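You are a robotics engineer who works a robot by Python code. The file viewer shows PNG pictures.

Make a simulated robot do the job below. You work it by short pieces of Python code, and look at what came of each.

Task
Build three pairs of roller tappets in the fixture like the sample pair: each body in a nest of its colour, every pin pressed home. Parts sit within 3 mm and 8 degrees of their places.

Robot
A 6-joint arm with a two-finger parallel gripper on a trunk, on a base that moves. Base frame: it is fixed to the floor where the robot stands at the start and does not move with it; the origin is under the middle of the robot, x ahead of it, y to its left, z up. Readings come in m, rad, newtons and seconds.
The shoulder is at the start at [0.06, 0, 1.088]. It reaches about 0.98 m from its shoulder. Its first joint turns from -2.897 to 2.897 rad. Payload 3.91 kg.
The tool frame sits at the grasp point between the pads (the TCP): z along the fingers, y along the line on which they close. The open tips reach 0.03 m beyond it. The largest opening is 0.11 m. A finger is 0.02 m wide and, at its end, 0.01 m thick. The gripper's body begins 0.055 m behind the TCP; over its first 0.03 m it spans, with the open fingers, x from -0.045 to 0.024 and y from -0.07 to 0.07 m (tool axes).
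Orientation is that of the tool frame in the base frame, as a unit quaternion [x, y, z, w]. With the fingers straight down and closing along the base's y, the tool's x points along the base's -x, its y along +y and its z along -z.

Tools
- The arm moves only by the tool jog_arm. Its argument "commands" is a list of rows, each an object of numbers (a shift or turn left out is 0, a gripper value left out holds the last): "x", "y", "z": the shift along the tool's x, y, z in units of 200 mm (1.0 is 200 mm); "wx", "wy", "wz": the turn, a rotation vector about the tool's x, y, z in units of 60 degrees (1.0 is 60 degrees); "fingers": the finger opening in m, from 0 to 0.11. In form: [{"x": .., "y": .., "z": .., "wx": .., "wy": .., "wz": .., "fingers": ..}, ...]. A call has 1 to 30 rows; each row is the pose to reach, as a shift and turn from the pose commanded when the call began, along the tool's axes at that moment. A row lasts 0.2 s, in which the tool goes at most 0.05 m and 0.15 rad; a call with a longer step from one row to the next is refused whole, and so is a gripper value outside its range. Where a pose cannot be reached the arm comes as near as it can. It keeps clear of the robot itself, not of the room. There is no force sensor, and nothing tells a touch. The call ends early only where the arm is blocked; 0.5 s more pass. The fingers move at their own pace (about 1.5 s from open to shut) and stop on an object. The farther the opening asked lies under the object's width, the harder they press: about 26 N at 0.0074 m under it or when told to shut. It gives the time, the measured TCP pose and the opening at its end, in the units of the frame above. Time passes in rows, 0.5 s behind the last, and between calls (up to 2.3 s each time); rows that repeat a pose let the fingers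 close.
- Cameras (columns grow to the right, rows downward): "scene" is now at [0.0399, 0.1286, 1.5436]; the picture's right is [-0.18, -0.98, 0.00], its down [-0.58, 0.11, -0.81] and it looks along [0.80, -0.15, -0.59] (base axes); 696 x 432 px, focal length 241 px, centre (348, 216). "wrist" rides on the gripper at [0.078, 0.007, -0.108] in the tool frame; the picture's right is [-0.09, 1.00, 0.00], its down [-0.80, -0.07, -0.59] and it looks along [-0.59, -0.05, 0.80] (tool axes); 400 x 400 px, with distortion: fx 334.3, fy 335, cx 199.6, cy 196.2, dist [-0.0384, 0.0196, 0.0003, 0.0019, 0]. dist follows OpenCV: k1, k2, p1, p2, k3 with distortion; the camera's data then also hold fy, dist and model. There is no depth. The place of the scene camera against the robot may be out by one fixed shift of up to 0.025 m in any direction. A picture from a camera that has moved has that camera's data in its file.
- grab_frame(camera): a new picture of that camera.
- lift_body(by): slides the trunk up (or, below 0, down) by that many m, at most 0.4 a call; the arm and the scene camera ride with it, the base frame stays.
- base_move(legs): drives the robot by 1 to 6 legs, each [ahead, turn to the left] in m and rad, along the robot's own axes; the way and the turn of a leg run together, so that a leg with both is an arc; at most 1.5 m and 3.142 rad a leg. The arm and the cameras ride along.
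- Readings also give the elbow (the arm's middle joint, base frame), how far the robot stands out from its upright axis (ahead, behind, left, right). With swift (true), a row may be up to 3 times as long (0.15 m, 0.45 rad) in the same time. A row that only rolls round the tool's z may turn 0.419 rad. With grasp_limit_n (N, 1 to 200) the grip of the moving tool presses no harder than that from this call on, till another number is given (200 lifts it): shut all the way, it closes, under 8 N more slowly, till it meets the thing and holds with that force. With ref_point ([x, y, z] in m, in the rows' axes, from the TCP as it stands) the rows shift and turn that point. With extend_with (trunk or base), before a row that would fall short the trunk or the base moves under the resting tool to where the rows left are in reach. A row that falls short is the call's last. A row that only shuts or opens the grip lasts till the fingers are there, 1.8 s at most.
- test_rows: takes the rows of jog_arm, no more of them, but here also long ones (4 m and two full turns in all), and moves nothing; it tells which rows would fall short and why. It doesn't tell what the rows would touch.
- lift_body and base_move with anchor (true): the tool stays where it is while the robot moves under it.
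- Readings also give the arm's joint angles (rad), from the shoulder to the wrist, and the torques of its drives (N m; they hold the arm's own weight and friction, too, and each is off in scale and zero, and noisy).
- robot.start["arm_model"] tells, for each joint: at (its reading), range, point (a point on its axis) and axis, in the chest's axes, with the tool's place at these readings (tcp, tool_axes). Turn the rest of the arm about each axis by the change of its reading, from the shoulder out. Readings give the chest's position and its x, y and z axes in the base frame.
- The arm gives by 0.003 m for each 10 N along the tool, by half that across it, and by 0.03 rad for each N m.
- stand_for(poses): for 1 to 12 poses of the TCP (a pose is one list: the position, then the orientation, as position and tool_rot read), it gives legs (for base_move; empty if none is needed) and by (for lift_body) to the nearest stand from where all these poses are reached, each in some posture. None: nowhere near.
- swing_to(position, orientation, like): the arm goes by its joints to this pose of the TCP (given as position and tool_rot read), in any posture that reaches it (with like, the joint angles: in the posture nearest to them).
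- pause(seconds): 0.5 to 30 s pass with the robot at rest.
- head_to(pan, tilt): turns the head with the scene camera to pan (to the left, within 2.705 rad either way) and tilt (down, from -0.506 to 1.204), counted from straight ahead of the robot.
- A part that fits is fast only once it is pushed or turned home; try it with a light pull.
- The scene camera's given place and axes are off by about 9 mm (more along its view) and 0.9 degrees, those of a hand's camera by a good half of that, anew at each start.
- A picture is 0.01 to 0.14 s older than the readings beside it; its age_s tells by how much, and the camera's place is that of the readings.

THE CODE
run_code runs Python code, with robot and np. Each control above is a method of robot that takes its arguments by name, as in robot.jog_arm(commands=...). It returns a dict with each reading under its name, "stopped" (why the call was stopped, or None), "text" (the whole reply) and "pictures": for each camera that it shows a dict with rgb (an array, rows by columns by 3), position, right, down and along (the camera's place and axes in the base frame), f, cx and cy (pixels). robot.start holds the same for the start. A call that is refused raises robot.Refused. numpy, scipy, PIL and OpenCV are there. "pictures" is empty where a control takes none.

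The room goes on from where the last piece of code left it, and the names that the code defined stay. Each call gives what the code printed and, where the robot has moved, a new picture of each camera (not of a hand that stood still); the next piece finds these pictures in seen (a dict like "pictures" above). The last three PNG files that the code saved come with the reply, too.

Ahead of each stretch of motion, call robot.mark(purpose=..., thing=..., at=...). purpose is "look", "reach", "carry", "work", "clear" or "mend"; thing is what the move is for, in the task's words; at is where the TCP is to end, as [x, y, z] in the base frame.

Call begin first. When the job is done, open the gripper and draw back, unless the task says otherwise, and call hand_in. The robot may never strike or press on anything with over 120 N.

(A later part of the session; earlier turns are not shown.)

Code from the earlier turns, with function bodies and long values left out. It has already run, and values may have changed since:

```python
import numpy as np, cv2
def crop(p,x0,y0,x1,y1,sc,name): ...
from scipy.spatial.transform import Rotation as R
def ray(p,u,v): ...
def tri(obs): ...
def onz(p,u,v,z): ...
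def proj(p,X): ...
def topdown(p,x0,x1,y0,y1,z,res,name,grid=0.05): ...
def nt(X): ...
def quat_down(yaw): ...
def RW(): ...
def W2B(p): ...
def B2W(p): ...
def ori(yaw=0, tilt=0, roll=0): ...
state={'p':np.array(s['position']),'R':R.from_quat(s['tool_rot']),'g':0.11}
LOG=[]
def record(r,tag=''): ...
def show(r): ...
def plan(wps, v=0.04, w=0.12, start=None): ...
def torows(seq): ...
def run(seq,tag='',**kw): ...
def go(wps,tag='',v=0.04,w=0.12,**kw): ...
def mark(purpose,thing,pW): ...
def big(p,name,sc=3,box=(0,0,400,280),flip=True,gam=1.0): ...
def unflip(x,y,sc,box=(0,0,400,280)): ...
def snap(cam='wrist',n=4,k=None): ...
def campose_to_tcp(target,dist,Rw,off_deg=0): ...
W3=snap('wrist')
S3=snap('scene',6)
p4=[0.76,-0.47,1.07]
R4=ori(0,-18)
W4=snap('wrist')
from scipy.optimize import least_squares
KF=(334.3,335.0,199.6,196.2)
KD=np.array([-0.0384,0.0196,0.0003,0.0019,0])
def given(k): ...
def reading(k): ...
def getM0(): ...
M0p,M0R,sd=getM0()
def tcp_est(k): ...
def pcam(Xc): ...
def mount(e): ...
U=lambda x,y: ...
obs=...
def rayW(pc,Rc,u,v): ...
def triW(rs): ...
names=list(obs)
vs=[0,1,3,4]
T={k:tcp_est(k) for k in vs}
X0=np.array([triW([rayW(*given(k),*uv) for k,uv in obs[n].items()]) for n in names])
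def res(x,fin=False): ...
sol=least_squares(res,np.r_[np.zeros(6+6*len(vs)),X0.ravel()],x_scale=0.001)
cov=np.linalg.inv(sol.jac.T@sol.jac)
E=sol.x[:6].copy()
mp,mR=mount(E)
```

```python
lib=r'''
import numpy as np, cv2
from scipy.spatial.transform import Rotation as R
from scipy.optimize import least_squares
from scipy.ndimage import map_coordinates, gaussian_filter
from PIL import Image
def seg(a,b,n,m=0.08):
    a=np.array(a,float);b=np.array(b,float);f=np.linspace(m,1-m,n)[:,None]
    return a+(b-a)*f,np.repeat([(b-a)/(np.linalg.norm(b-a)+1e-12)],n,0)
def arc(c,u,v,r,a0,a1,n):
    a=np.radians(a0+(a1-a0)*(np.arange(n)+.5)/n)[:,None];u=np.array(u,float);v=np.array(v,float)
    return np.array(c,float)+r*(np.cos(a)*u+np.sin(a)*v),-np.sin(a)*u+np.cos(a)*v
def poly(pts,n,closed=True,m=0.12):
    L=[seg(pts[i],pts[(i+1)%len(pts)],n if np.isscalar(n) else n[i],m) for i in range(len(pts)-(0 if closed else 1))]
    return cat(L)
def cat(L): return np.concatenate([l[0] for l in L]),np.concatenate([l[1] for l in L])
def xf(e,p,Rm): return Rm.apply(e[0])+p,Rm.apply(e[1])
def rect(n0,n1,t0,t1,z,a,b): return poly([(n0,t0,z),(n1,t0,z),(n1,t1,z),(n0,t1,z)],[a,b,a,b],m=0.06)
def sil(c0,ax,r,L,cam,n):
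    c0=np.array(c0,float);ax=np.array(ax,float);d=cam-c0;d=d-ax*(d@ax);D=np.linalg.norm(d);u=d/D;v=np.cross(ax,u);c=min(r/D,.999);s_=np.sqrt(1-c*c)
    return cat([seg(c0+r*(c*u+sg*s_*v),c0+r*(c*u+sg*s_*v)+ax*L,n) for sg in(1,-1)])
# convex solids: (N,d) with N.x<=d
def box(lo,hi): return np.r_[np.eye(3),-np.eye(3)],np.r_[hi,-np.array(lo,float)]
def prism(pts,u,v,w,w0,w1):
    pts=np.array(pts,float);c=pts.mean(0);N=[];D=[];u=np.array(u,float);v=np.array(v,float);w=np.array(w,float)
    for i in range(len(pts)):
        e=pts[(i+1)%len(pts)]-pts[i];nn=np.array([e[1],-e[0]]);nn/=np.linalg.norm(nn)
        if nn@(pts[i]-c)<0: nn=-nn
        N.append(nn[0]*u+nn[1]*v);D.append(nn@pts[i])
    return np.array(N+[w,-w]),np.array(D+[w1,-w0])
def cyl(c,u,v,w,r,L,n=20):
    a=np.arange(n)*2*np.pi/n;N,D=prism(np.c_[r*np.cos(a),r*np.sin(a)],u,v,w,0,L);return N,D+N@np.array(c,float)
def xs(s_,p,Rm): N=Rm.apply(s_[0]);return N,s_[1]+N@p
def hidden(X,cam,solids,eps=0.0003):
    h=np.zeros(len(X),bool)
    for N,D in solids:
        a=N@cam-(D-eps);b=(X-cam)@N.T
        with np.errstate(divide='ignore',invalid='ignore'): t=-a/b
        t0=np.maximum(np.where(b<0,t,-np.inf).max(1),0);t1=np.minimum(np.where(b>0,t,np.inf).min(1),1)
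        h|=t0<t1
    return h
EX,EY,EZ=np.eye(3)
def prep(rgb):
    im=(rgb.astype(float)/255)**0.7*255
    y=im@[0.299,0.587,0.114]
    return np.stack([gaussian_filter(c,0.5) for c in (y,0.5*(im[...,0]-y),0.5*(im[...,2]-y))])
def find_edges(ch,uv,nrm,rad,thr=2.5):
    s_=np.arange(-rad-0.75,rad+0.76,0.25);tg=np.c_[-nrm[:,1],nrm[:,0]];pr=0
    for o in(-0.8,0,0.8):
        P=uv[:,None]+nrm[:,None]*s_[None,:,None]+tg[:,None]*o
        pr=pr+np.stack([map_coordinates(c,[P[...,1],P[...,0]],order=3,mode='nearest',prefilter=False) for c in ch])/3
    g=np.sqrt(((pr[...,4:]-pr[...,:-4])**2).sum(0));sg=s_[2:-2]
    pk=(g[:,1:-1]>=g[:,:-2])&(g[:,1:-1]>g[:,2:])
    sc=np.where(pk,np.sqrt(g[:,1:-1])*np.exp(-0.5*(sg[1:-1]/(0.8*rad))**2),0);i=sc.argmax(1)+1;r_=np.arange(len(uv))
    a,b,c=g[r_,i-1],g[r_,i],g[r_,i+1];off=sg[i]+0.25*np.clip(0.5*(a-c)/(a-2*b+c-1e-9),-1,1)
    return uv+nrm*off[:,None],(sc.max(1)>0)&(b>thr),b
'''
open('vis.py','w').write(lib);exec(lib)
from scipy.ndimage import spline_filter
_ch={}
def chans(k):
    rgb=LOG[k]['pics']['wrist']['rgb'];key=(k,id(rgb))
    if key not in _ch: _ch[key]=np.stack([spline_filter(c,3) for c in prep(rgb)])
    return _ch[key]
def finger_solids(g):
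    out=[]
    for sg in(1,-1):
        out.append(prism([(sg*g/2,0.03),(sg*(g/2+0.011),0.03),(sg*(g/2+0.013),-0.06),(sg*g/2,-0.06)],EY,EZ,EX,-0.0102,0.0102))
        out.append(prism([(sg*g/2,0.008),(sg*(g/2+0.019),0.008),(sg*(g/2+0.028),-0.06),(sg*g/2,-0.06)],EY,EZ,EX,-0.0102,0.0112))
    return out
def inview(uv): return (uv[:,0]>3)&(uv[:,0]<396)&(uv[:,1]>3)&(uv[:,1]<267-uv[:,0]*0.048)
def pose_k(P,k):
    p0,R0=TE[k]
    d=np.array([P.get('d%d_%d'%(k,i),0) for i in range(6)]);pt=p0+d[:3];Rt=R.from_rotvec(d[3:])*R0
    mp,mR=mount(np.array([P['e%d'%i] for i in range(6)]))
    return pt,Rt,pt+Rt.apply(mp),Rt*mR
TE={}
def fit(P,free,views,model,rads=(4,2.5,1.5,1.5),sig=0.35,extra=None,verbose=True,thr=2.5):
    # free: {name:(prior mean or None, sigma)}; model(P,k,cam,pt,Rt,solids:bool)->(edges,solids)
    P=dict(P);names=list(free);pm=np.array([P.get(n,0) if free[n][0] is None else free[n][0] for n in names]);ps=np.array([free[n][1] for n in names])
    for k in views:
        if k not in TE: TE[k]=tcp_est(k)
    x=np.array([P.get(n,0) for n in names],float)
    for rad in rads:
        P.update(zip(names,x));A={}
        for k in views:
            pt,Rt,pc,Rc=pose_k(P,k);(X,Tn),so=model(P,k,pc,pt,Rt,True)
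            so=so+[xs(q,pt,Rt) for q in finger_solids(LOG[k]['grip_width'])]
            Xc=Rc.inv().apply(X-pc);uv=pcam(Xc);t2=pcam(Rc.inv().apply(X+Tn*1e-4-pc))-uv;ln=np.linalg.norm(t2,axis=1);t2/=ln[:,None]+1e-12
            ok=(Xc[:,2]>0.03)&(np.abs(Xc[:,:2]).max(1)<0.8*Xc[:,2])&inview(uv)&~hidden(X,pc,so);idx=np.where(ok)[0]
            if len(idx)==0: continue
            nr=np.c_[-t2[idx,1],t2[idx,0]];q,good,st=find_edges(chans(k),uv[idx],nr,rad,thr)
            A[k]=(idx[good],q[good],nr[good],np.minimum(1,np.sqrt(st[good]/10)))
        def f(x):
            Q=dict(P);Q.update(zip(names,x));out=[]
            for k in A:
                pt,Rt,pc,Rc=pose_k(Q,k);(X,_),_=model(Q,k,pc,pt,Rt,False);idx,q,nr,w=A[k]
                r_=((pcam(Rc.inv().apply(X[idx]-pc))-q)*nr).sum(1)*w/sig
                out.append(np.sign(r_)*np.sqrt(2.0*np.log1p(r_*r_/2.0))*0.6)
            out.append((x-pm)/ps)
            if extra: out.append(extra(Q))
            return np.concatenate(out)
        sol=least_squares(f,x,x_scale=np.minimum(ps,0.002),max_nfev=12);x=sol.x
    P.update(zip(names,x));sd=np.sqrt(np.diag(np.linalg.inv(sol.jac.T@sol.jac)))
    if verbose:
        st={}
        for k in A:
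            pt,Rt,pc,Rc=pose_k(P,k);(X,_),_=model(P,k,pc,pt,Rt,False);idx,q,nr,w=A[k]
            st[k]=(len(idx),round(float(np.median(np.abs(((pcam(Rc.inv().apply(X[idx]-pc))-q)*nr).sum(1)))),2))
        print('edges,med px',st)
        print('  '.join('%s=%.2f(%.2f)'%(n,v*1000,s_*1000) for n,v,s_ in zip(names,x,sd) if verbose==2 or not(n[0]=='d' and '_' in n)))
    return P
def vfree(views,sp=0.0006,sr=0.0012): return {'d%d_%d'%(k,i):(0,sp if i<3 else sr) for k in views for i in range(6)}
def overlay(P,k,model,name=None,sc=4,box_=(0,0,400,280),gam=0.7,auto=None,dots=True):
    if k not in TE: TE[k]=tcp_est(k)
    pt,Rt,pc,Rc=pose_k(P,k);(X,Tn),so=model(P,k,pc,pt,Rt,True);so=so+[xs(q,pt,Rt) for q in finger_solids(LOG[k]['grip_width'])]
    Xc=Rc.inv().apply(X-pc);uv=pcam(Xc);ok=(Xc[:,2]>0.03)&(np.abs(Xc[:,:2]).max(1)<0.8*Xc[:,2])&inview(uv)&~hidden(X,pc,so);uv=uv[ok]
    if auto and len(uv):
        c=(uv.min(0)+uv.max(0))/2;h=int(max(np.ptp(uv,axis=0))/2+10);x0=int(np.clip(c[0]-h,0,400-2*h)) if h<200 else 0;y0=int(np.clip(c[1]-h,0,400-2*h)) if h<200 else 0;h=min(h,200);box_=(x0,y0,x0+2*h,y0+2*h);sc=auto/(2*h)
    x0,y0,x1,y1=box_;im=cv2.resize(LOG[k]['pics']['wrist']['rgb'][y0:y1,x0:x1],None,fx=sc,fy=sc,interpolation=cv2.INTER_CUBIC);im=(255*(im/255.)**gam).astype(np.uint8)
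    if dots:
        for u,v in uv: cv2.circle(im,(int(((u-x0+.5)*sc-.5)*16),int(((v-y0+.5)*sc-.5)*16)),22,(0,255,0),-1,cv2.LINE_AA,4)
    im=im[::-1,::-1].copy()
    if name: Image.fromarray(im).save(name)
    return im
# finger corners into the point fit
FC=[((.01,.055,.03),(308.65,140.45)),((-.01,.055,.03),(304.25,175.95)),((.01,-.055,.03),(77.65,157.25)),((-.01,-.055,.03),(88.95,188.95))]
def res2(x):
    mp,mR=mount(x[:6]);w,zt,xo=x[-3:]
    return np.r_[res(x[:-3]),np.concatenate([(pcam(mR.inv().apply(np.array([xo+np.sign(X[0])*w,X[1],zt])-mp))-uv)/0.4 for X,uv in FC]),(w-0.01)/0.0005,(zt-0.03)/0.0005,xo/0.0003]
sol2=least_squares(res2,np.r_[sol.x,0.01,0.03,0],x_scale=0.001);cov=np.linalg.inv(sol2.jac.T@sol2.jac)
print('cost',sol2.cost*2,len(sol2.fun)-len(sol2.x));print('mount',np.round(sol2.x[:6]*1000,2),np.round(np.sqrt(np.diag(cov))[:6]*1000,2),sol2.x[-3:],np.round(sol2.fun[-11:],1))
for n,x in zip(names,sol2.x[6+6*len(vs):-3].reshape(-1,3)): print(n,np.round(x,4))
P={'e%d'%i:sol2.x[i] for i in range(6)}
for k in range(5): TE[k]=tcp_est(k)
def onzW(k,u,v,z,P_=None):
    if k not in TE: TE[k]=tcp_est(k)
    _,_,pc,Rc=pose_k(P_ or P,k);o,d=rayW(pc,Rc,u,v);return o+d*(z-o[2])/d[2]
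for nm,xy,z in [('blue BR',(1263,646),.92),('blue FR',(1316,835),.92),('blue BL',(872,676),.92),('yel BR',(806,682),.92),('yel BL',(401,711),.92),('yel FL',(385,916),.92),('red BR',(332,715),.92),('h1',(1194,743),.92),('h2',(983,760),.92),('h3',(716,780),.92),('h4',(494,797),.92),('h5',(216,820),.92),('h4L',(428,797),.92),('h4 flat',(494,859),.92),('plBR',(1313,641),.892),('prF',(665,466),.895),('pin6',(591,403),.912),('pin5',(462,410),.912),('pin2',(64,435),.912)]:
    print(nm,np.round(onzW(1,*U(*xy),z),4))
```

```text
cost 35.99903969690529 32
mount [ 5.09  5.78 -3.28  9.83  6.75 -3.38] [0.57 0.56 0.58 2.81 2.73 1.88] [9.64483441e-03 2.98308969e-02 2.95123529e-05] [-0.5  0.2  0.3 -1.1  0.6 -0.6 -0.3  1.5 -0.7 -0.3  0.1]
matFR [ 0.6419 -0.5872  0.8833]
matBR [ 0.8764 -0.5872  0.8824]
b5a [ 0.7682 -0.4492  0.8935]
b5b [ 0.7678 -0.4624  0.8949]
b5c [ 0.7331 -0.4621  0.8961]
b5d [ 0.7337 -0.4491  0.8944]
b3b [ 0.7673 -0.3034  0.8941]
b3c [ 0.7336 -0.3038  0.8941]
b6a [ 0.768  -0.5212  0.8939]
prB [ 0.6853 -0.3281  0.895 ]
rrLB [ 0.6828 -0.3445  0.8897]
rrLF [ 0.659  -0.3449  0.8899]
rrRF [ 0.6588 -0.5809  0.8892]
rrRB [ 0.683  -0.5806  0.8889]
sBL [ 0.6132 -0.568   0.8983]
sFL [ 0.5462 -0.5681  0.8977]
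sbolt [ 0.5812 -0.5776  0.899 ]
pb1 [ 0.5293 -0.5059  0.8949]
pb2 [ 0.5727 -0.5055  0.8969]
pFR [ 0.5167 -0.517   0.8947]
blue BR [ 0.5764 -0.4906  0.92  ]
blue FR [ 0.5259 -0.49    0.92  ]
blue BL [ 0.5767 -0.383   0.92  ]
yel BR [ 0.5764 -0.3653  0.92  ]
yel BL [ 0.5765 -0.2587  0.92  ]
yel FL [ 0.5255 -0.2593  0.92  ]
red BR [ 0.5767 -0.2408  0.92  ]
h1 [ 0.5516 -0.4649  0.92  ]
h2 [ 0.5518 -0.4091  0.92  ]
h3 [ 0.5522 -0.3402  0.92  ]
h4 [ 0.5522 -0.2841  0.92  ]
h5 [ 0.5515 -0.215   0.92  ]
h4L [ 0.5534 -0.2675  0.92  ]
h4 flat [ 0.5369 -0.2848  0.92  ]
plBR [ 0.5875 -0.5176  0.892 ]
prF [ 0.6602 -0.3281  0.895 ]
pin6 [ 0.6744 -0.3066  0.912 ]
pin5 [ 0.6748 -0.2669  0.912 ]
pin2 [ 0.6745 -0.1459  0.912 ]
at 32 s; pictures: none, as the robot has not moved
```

```python
P.update(fn=0.5517,ft=-0.3122,fyaw=0,fz=0.920,fpitch=0.125,hsp=0.028,hr=0.0165,hflat=0.0148,bw=0.0535,bd=0.025,plz=0.894,plw=0.2053,pld=0.0355,
 mn=0.6419,mt=-0.587,myaw=0,mz=0.8835,md=0.2345,mw=0.52,
 wn0=0.0917,wn1=0.126,wt=0.0595,wp=0.0725,ww=0.0066,wz=0.894,
 prn0=0.0183,prn1=0.0434,prt0=0.259,prt1=0.502,prz=0.895,
 sn0=0.546,sn1=0.613,st=-0.568,sz=0.898,fw=0.0097,fzt=0.03,fxo=0,ftap=0.0,fgo=0.0)
def fixT(P): return np.array([P['fn'],P['ft'],0]),R.from_euler('z',P['fyaw'])
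def matT(P): return np.array([P['mn'],P['mt'],0]),R.from_euler('z',P['myaw'])
def nest_local(P,i): return np.array([0,(i//2-1)*P['fpitch']+(2*(i%2)-1)*P['hsp'],P['fz']])   # 0,1 blue 2,3 yellow 4,5 red
def nest(P,i): p,Rm=fixT(P);return p+Rm.apply(nest_local(P,i))
def m_fix(P,so=False,holes=range(6)):
    L=[];S=[]
    for b in range(3):
        c=(b-1)*P['fpitch'];t0,t1=c-P['bw'],c+P['bw']
        L+=[seg((P['bd'],t0,P['fz']),(P['bd'],t1,P['fz']),10),seg((-P['bd'],t0,P['fz']),(P['bd'],t0,P['fz']),5),seg((-P['bd'],t1,P['fz']),(P['bd'],t1,P['fz']),5),seg((-P['bd'],t0,P['fz']),(-P['bd'],t1,P['fz']),8)]
        if so:S.append(box((-P['bd'],t0,P['plz']),(P['bd'],t1,P['fz'])))
    for i in holes:
        c=nest_local(P,i);L+=[arc(c,EX,EY,P['hr'],-140,140,16),seg(c+[-P['hflat'],-0.006,0],c+[-P['hflat'],0.006,0],3)]
    L.append(rect(-P['pld'],P['pld'],-P['plw'],P['plw'],P['plz'],5,24))
    if so:S.append(box((-P['pld'],-P['plw'],0.88),(P['pld'],P['plw'],P['plz'])))
    T_=fixT(P);return xf(cat(L),*T_),[xs(q,*T_) for q in S]
def m_mat(P,so=False):
    L=[rect(0,P['md'],0,P['mw'],P['mz'],14,24)];S=[]
    for i in (0,1,3,4):
        c=P['wt']+i*P['wp'];L.append(rect(P['wn0'],P['wn1'],c-P['ww'],c+P['ww'],P['wz'],4,2))
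    L.append(rect(P['prn0'],P['prn1'],P['prt0'],P['prt1'],P['prz'],3,16))
    T_=matT(P);return xf(cat(L),*T_),[]
def m_fing(P,k,pt,Rt):
    g=LOG[k]['grip_width']/2+P['fgo'];L=[]
    for sg in(1,-1):
        a=(P['fxo']+P['fw'],sg*g,P['fzt']);b=(P['fxo']-P['fw'],sg*g,P['fzt'])
        L+=[seg(a,b,6),seg(b,(P['fxo']-P['fw']-P['ftap'],sg*g,-0.02),10),seg(a,(P['fxo']+P['fw']+P['ftap'],sg*g,-0.02),10)]
    return xf(cat(L),pt,Rt)
def m_static(P,k,cam,pt,Rt,so):
    e1,s1=m_fix(P,so);e2,s2=m_mat(P,so)
    e3=cat([seg((P['sn0'],P['st'],P['sz']),(P['sn1'],P['st'],P['sz']),6)])
    L=[e1,e2,e3]
    if k in FV: L.append(m_fing(P,k,pt,Rt))
    return cat(L),s1+s2
FV=[1,3,4]
overlay(P,1,m_static,'a.png');overlay(P,4,m_static,'b.png');overlay(P,3,m_static,'c.png');None
```

```text
at 32 s; pictures: a.png, b.png, c.png
```

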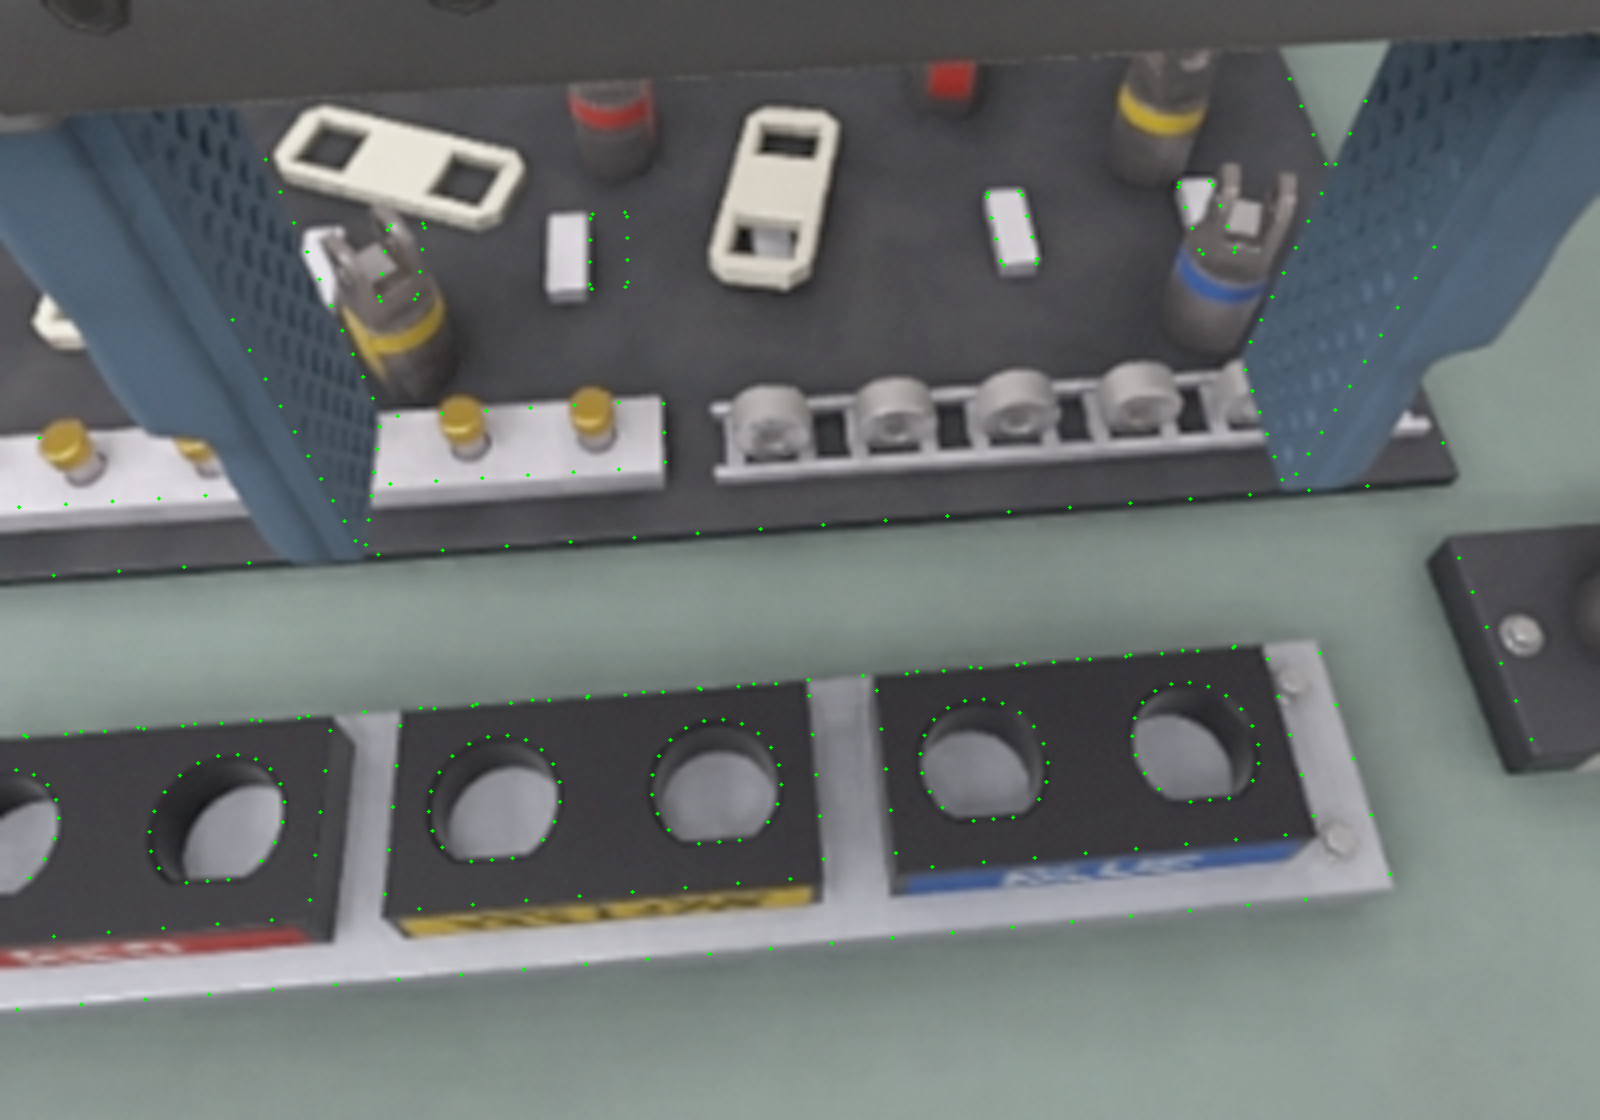

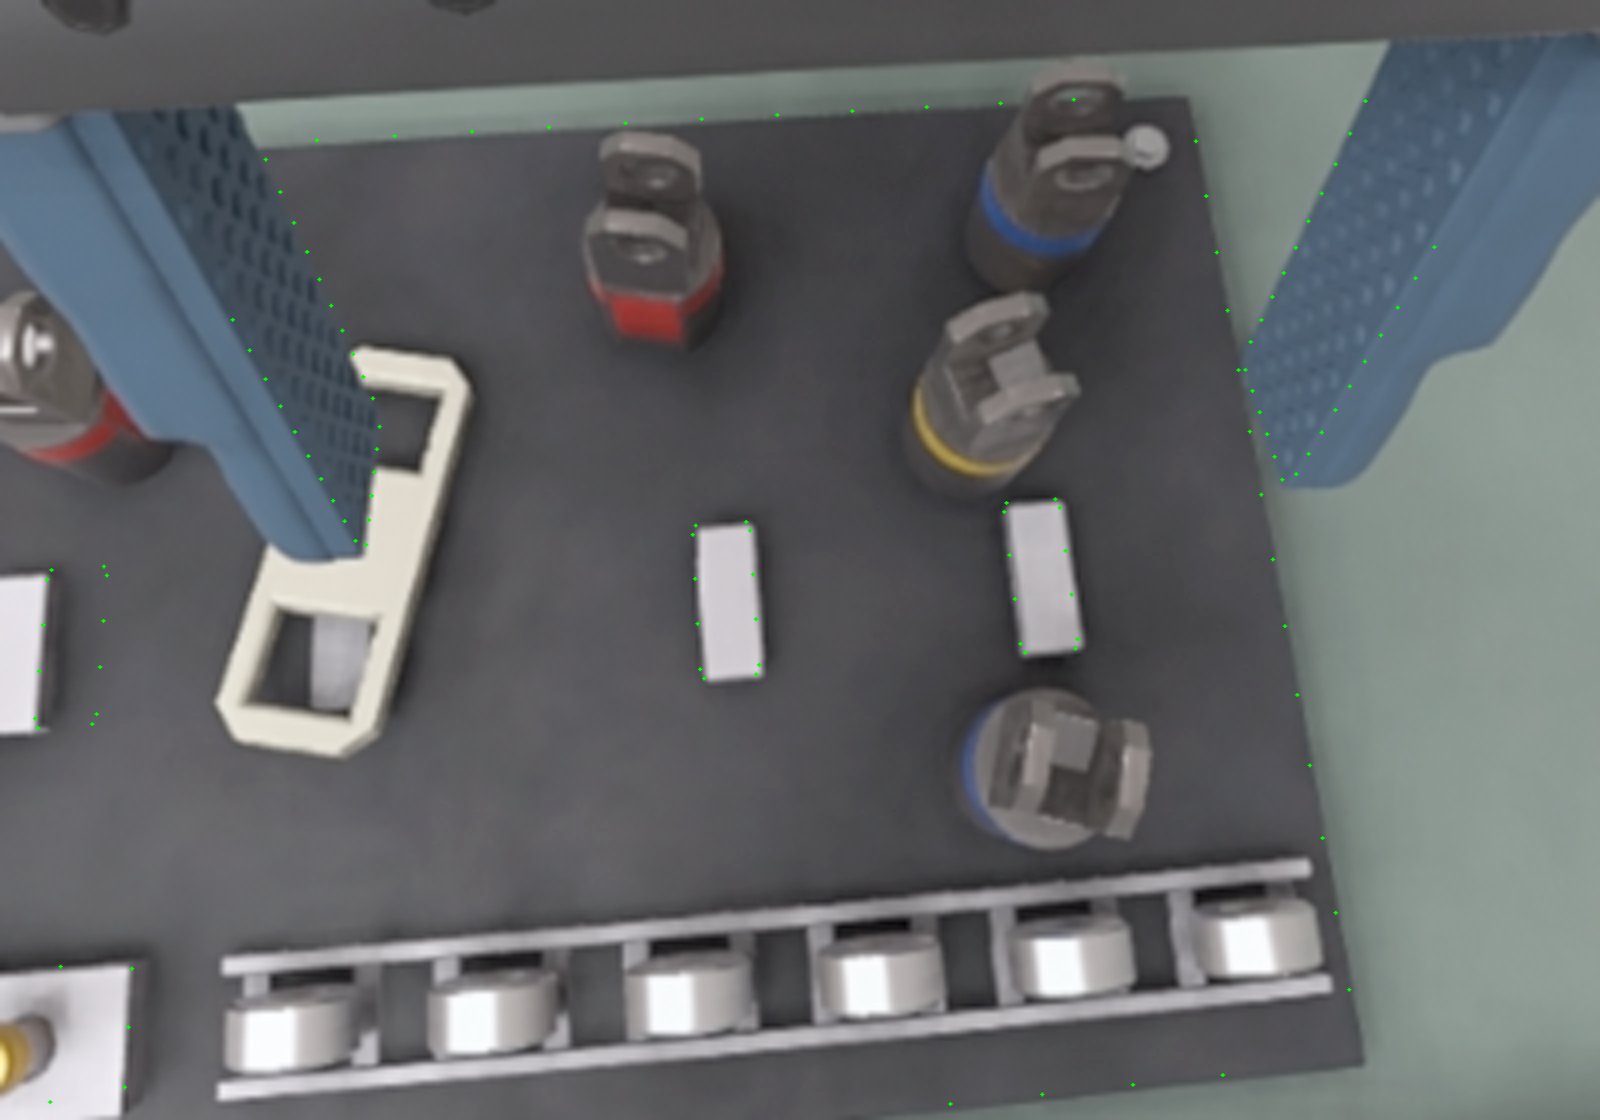

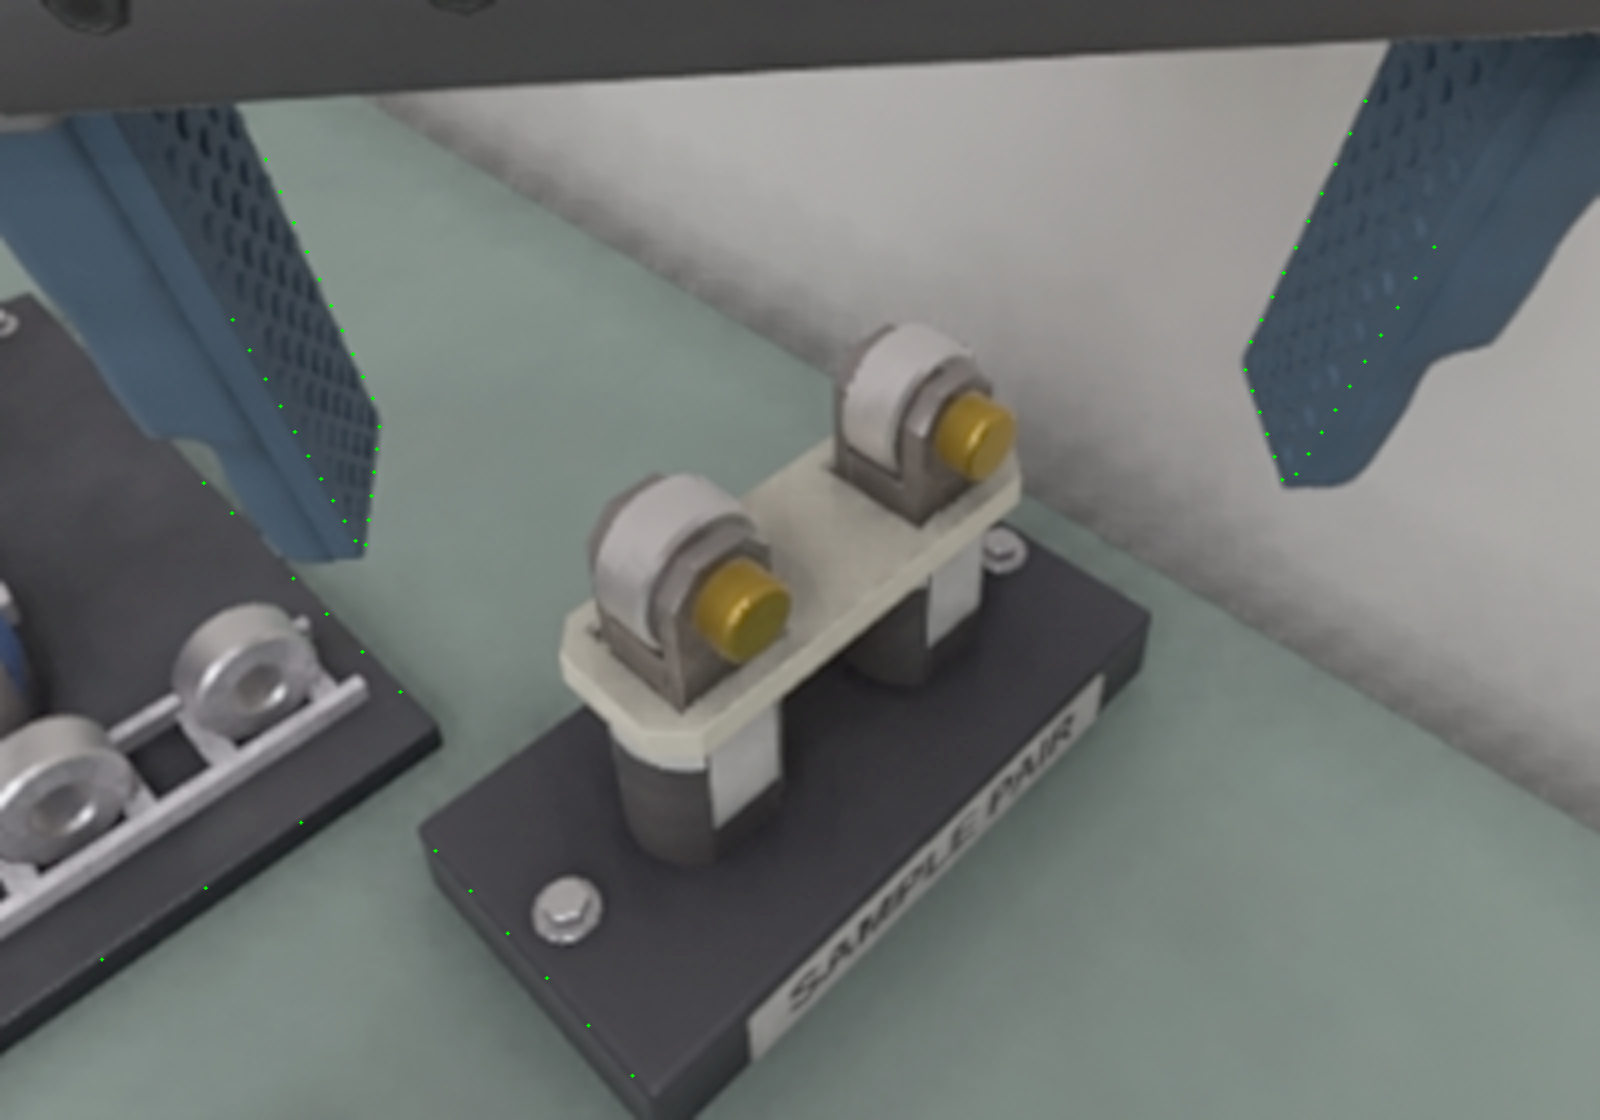

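```python
P['wp2']=0.158
def m_mat(P,so=False):
    L=[seg((0,0,P['mz']-0.004),(0,P['mw'],P['mz']-0.004),2),seg((P['md'],0,P['mz']),(P['md'],P['mw'],P['mz']),24),seg((0,0,P['mz']),(P['md'],0,P['mz']),16),seg((0,P['mw'],P['mz']),(P['md'],P['mw'],P['mz']),16)][1:]
    for i in (0,1,3,4):
        c=P['wt']+(i%2)*P['wp']+(i//2)*P['wp2'];L.append(rect(P['wn0'],P['wn1'],c-P['ww'],c+P['ww'],P['wz'],5,3))
    L.append(rect(P['prn0'],P['prn1'],P['prt0'],P['prt1'],P['prz'],4,16))
    T_=matT(P);return xf(cat(L),*T_),[]
EPR={'e%d'%i:(0,0.004 if i<3 else 0.007) for i in range(6)}
stat=['fn','ft','fz','fpitch','hsp','hr','hflat','bw','bd','plz','plw','pld','mn','mt','mz','md','wn0','wn1','wt','wp','wp2','ww','wz','prn0','prn1','prt0','prz','st','sz']
free={**EPR,**{n:(None,0.003) for n in stat},'fyaw':(0,0.02),'myaw':(0,0.02),'fw':(0.01,0.001),'fzt':(0.03,0.0003),'fxo':(0,0.0002),'ftap':(0,0.001),'fgo':(0,0.0002),**vfree([0,1,2,3,4])}
import time;t0=time.time()
P=fit(P,free,[0,1,2,3,4],m_static,rads=(3,2,1.5),verbose=2);print(time.time()-t0)
def onplane(k,u,v,axis,val,P_=None):
    _,_,pc,Rc=pose_k(P_ or P,k);o,d=rayW(pc,Rc,u,v);return o+d*(val-o[axis])/d[axis]
b1=onzW(3,*U(567,905),0.901);b2=onzW(3,*U(1002,549),0.901);print(b1,b2)
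sc_=(b1+b2)/2
Ub=lambda x,y:unflip(x,y,10,(130,70,270,210))
for nf in (0.012,):
  for nm,xy in [('L bottom',(405,1078)),('L v1',(385,835)),('L v2',(440,720)),('L v3',(565,650)),('L v4',(625,668)),('R bottom',(1003,617)),('R v1',(1005,392)),('R v2',(1045,300)),('R v3',(1140,248)),('R v4',(1180,268)),('U corner',(358,950))]:
    print(nm,np.round((onplane(3,*Ub(*xy),0,sc_[0]-nf)-[sc_[0],sc_[1],0.898])*1000,1))
for nm,xy in [('flat L bot',(490,1372)),('flat R bot',(655,1245)),('flat2 L',(1027,915)),('flat2 R',(1150,815))]:
    print(nm,np.round((onplane(3,*Ub(*xy),0,sc_[0]-0.013)-[sc_[0],sc_[1],0.898])*1000,1))
for nm,xy in [('head L',(600,865)),('head R',(1180,420))]:
    print(nm,np.round((onplane(3,*Ub(*xy),0,sc_[0]-0.02)-[sc_[0],sc_[1],0.898])*1000,1))
```

```text
edges,med px {0: (77, 0.19), 1: (353, 0.11), 2: (306, 0.09), 3: (52, 0.18), 4: (119, 0.13)}
e0=4.84(0.40)  e1=5.12(0.26)  e2=-3.96(0.54)  e3=6.10(1.11)  e4=8.38(1.67)  e5=-1.96(1.47)  fn=551.41(0.71)  ft=-312.04(0.43)  fz=917.64(1.27)  fpitch=125.18(0.45)  hsp=28.02(0.12)  hr=15.68(0.08)  hflat=13.04(0.13)  bw=53.95(0.21)  bd=26.26(0.12)  plz=895.03(1.35)  plw=204.94(0.74)  pld=35.00(0.14)  mn=640.94(1.39)  mt=-587.09(0.79)  mz=884.76(1.61)  md=234.28(1.43)  wn0=92.32(1.25)  wn1=126.56(1.26)  wt=59.22(0.69)  wp=72.46(0.26)  wp2=159.47(0.39)  ww=6.88(0.10)  wz=894.00(0.97)  prn0=15.58(1.28)  prn1=44.19(1.27)  prt0=259.27(0.83)  prz=897.20(1.04)  st=-566.95(0.69)  sz=897.30(1.41)  fyaw=-1.31(1.54)  myaw=-1.19(1.68)  fw=9.68(0.13)  fzt=29.99(0.29)  fxo=0.02(0.20)  ftap=-0.18(0.21)  fgo=0.04(0.17)  d0_0=0.05(0.57)  d0_1=0.14(0.53)  d0_2=0.09(0.56)  d0_3=0.03(1.12)  d0_4=-0.08(1.10)  d0_5=0.31(1.09)  d1_0=0.29(0.42)  d1_1=-0.50(0.38)  d1_2=-0.39(0.39)  d1_3=-0.81(0.92)  d1_4=0.53(1.00)  d1_5=-0.44(0.82)  d2_0=-0.62(0.42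)  d2_1=-0.01(0.38)  d2_2=0.26(0.39)  d2_3=0.12(0.92)  d2_4=0.04(1.00)  d2_5=0.08(0.82)  d3_0=0.00(0.60)  d3_1=0.37(0.48)  d3_2=-0.11(0.59)  d3_3=0.21(1.18)  d3_4=0.05(1.20)  d3_5=0.17(1.17)  d4_0=0.33(0.54)  d4_1=-0.04(0.43)  d4_2=0.08(0.50)  d4_3=-0.39(1.09)  d4_4=-0.42(1.16)  d4_5=-0.07(1.01)
20.83467960357666
[ 0.58041996 -0.57698913  0.901     ] [ 0.57923696 -0.69578559  0.901     ]
L bottom [-12.   39.6  48.8]
L v1 [-12.   38.9  70.5]
L v2 [-12.   34.2  76.4]
L v3 [-12.   24.4  74.9]
L v4 [-12.   19.7  69.9]
R bottom [-12.  -16.7  48.3]
R v1 [-12.  -15.8  69.9]
R v2 [-12.  -19.6  75.6]
R v3 [-12.  -29.7  74.2]
R v4 [-12.  -34.6  69.6]
U corner [-12.   41.8  62.8]
flat L bot [-13.   36.1  14.8]
flat R bot [-13.   20.4  13.2]
flat2 L [-13.  -20.   14.3]
flat2 R [-13.  -35.2  13.5]
head L [-20.   29.6  66.5]
head R [-20.  -24.9  66.5]
at 32 s; pictures: none, as the robot has not moved
```

```python
P.update(br=0.015,bf=0.0128,bh=0.042,kx=0.012,ky=0.0098,kg=0.007,hz=0.066,kz1=0.070,kz2=0.0755,ky2=0.005,kzb=0.056,bz0=0.031,bz1=0.039,bfz=0.014,khr=0.005,
  rr=0.013,rw=0.006,rhr=0.005,phr=0.0065,phl=0.008,psr=0.004,pl=0.024,
  gL=0.046,gW=0.019,gc=0.007,gh=0.0065,gx=0.013,gy=0.011)
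def body_local(P,cam,so,holes=True,low=True):
    r,f,h,kx,ky,kg=P['br'],P['bf'],P['bh'],P['kx'],P['ky'],P['kg'];fy=np.sqrt(r*r-f*f);a=180-np.degrees(np.arccos(f/r))
    L=[arc((0,0,h),EX,EY,r,-a,a,20),arc((0,0,P['bz0']),EX,EY,r,-a,a,16),arc((0,0,P['bz1']),EX,EY,r,-a,a,16),sil((0,0,0.002),EZ,r,h-0.003,cam,9),
       seg((-f,fy,P['bfz']),(-f,fy,P['bz0']),4),seg((-f,-fy,P['bfz']),(-f,-fy,P['bz0']),4),seg((-f,-fy,P['bfz']),(-f,fy,P['bfz']),4)]
    if low: L.append(arc((0,0,0.0005),EX,EY,r,-a,a,16))
    top=[(ky,P['kz1']),(P['ky2'],P['kz2']),(-P['ky2'],P['kz2']),(-ky,P['kz1'])]
    for sx in(1,-1):
        L.append(poly([(sx*kx,ky,h)]+[(sx*kx,y,z) for y,z in top]+[(sx*kx,-ky,h)],[7,3,3,3,7],closed=False))
        L.append(poly([(sx*kg,ky,P['kzb'])]+[(sx*kg,y,z) for y,z in top]+[(sx*kg,-ky,P['kzb'])],[3,3,3,3,3],closed=False))
        for sy in (1,-1): L.append(seg((sx*kg,sy*ky,P['kz1']),(sx*kx,sy*ky,P['kz1']),1,0.5))
        if holes: L.append(arc((sx*kx,0,P['hz']),EY,EZ,P['khr'],0,360,10))
    S=[]
    if so:
        aa=np.radians(np.linspace(-a,a,24));S=[prism(np.c_[r*np.cos(aa),r*np.sin(aa)],EX,EY,EZ,0,h),box((-kx,-ky,h-0.001),(kx,ky,P['kzb']))]
        for x0,x1 in((-kx,-kg),(kg,kx)): S.append(prism([(ky,h)]+top+[(-ky,h)],EY,EZ,EX,x0,x1))
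    return cat(L),S
def placed(fn,P,p,Rm,cam,so,**kw):
    e,S=fn(P,Rm.inv().apply(cam-p),so,**kw);return xf(e,p,Rm),[xs(q,p,Rm) for q in S]
def roller_local(P,cam,so,hole=True):
    r,w=P['rr'],P['rw'];L=[arc((w,0,0),EY,EZ,r,0,360,20),arc((-w,0,0),EY,EZ,r,0,360,20),sil((-w,0,0),EX,r,2*w,cam,4)]
    if hole: L+=[arc((sx*w,0,0),EY,EZ,P['rhr'],0,360,8) for sx in(1,-1)]
    return cat(L),[cyl((-w,0,0),EY,EZ,EX,r,2*w,32)] if so else []
def pin_local(P,cam,so,shaft=True):   # origin under the head, +x toward the tip
    r,l=P['phr'],P['phl'];L=[arc((0,0,0),EY,EZ,r,0,360,14),arc((-l,0,0),EY,EZ,r-0.0003,0,360,14),sil((-l,0,0),EX,r,l,cam,4)]
    if shaft: L+=[sil((0,0,0),EX,P['psr'],P['pl']-0.002,cam,10),arc((P['pl'],0,0),EY,EZ,P['psr']-0.001,0,360,8)]
    return cat(L),[cyl((-l,0,0),EY,EZ,EX,r,l,24),cyl((0,0,0),EY,EZ,EX,P['psr'],P['pl']-0.001,16)] if so else []
def guide_local(P,cam,so):   # origin at the underside's centre, long side along y
    l,w,c,h,gx,gy,sp=P['gL'],P['gW'],P['gc'],P['gh'],P['gx'],P['gy'],P['hsp']
    o=[(w,l-c),(w-c,l),(-w+c,l),(-w,l-c),(-w,-l+c),(-w+c,-l),(w-c,-l),(w,-l+c)];ns=[2,4,2,12,2,4,2,12]
    L=[poly([(x,y,z) for x,y in o],ns) for z in(0,h)]
    for sy in(1,-1):
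        for z in(0,h): L.append(rect(-gx,gx,sy*sp-gy,sy*sp+gy,z,4,4))
    S=[]
    if so:
        S=[box((-w,-sp+gy,0),(w,sp-gy,h))]
        for sg in(1,-1):
            S.append(prism([(sg*gx,l),(sg*max(w-c,gx+1e-4),l),(sg*w,l-c),(sg*w,-l+c),(sg*max(w-c,gx+1e-4),-l),(sg*gx,-l)],EX,EY,EZ,0,h))
            S.append(prism([(gx+.001,sg*(sp+gy)),(gx+.001,sg*(l-.002)),(-gx-.001,sg*(l-.002)),(-gx-.001,sg*(sp+gy))],EX,EY,EZ,0,h))
    return cat(L),S
def comb(L): return cat([l[0] for l in L]),[q for l in L for q in l[1]]
RZ=lambda a:R.from_euler('z',a)
P.update(Sn=sc_[0],St=sc_[1],Syaw=0,pin_off=0.0)
def m_sample(P,k,cam,pt,Rt,so):
    c=np.array([P['Sn'],P['St'],P['sz']]);Rm=RZ(P['Syaw']);L=[]
    for sg in(1,-1):
        p=c+Rm.apply([0,sg*P['hsp'],0])
        L+=[placed(body_local,P,p,Rm,cam,so,holes=False),placed(roller_local,P,p+[0,0,P['hz']],Rm,cam,so,hole=False),placed(pin_local,P,p+Rm.apply([-P['kx'],0,P['hz']]),Rm,cam,so,shaft=False)]
    L.append(placed(guide_local,P,c+[0,0,P['bh']],Rm,cam,so))
    return comb(L)
overlay(P,3,m_sample,'a.png',auto=1300)
def setbody(nm,k,e_flat,e_other,z=0.9605):
    a=onzW(k,*e_flat,z);b=onzW(k,*e_other,z);c=(a+b)/2;d=b-a
    P[nm+'n'],P[nm+'t'],P[nm+'a']=c[0],c[1],np.arctan2(d[1],d[0]);print(nm,np.round(c,4),np.degrees(P[nm+'a']),np.linalg.norm(d))
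setbody('R1',4,U(637,218),U(651,140));setbody('B1',4,U(1077,68),U(1078,146));setbody('Y1',4,U(995,307),U(1030,392));setbody('B0',4,U(1135,778),U(1040,765));setbody('Y0',1,U(330,238),U(388,215))
c=onzW(1,*U(612,160),0.887);P.update(R0n=c[0],R0t=c[1],R0a=np.radians(85))
ONMAT=['B0','B1','Y0','Y1','R0','R1']
def m_bodies(P,k,cam,pt,Rt,so,which=None):
    return comb([placed(body_local,P,np.array([P[b+'n'],P[b+'t'],P['mz']]),RZ(P[b+'a']),cam,so) for b in (which or ONMAT)])
overlay(P,4,m_bodies,'b.png',sc=6,box_=(90,50,400,270));overlay(P,1,m_bodies,'c.png',sc=5.5,box_=(60,160,360,275));None
```

```text
R1 [ 0.8255 -0.445   0.9605] -11.945151135628883 0.016806906174943185
B1 [ 0.8357 -0.5329  0.9605] 172.158621981006 0.01759097755811834
Y1 [ 0.7857 -0.5129  0.9605] -165.3459884157362 0.017796869118262185
B0 [ 0.7088 -0.5163  0.9605] 77.59619637281241 0.016703878908860482
Y0 [ 0.7097 -0.2445  0.9605] -64.7037864159017 0.017817190902955676
at 32 s; pictures: a.png, b.png, c.png
```

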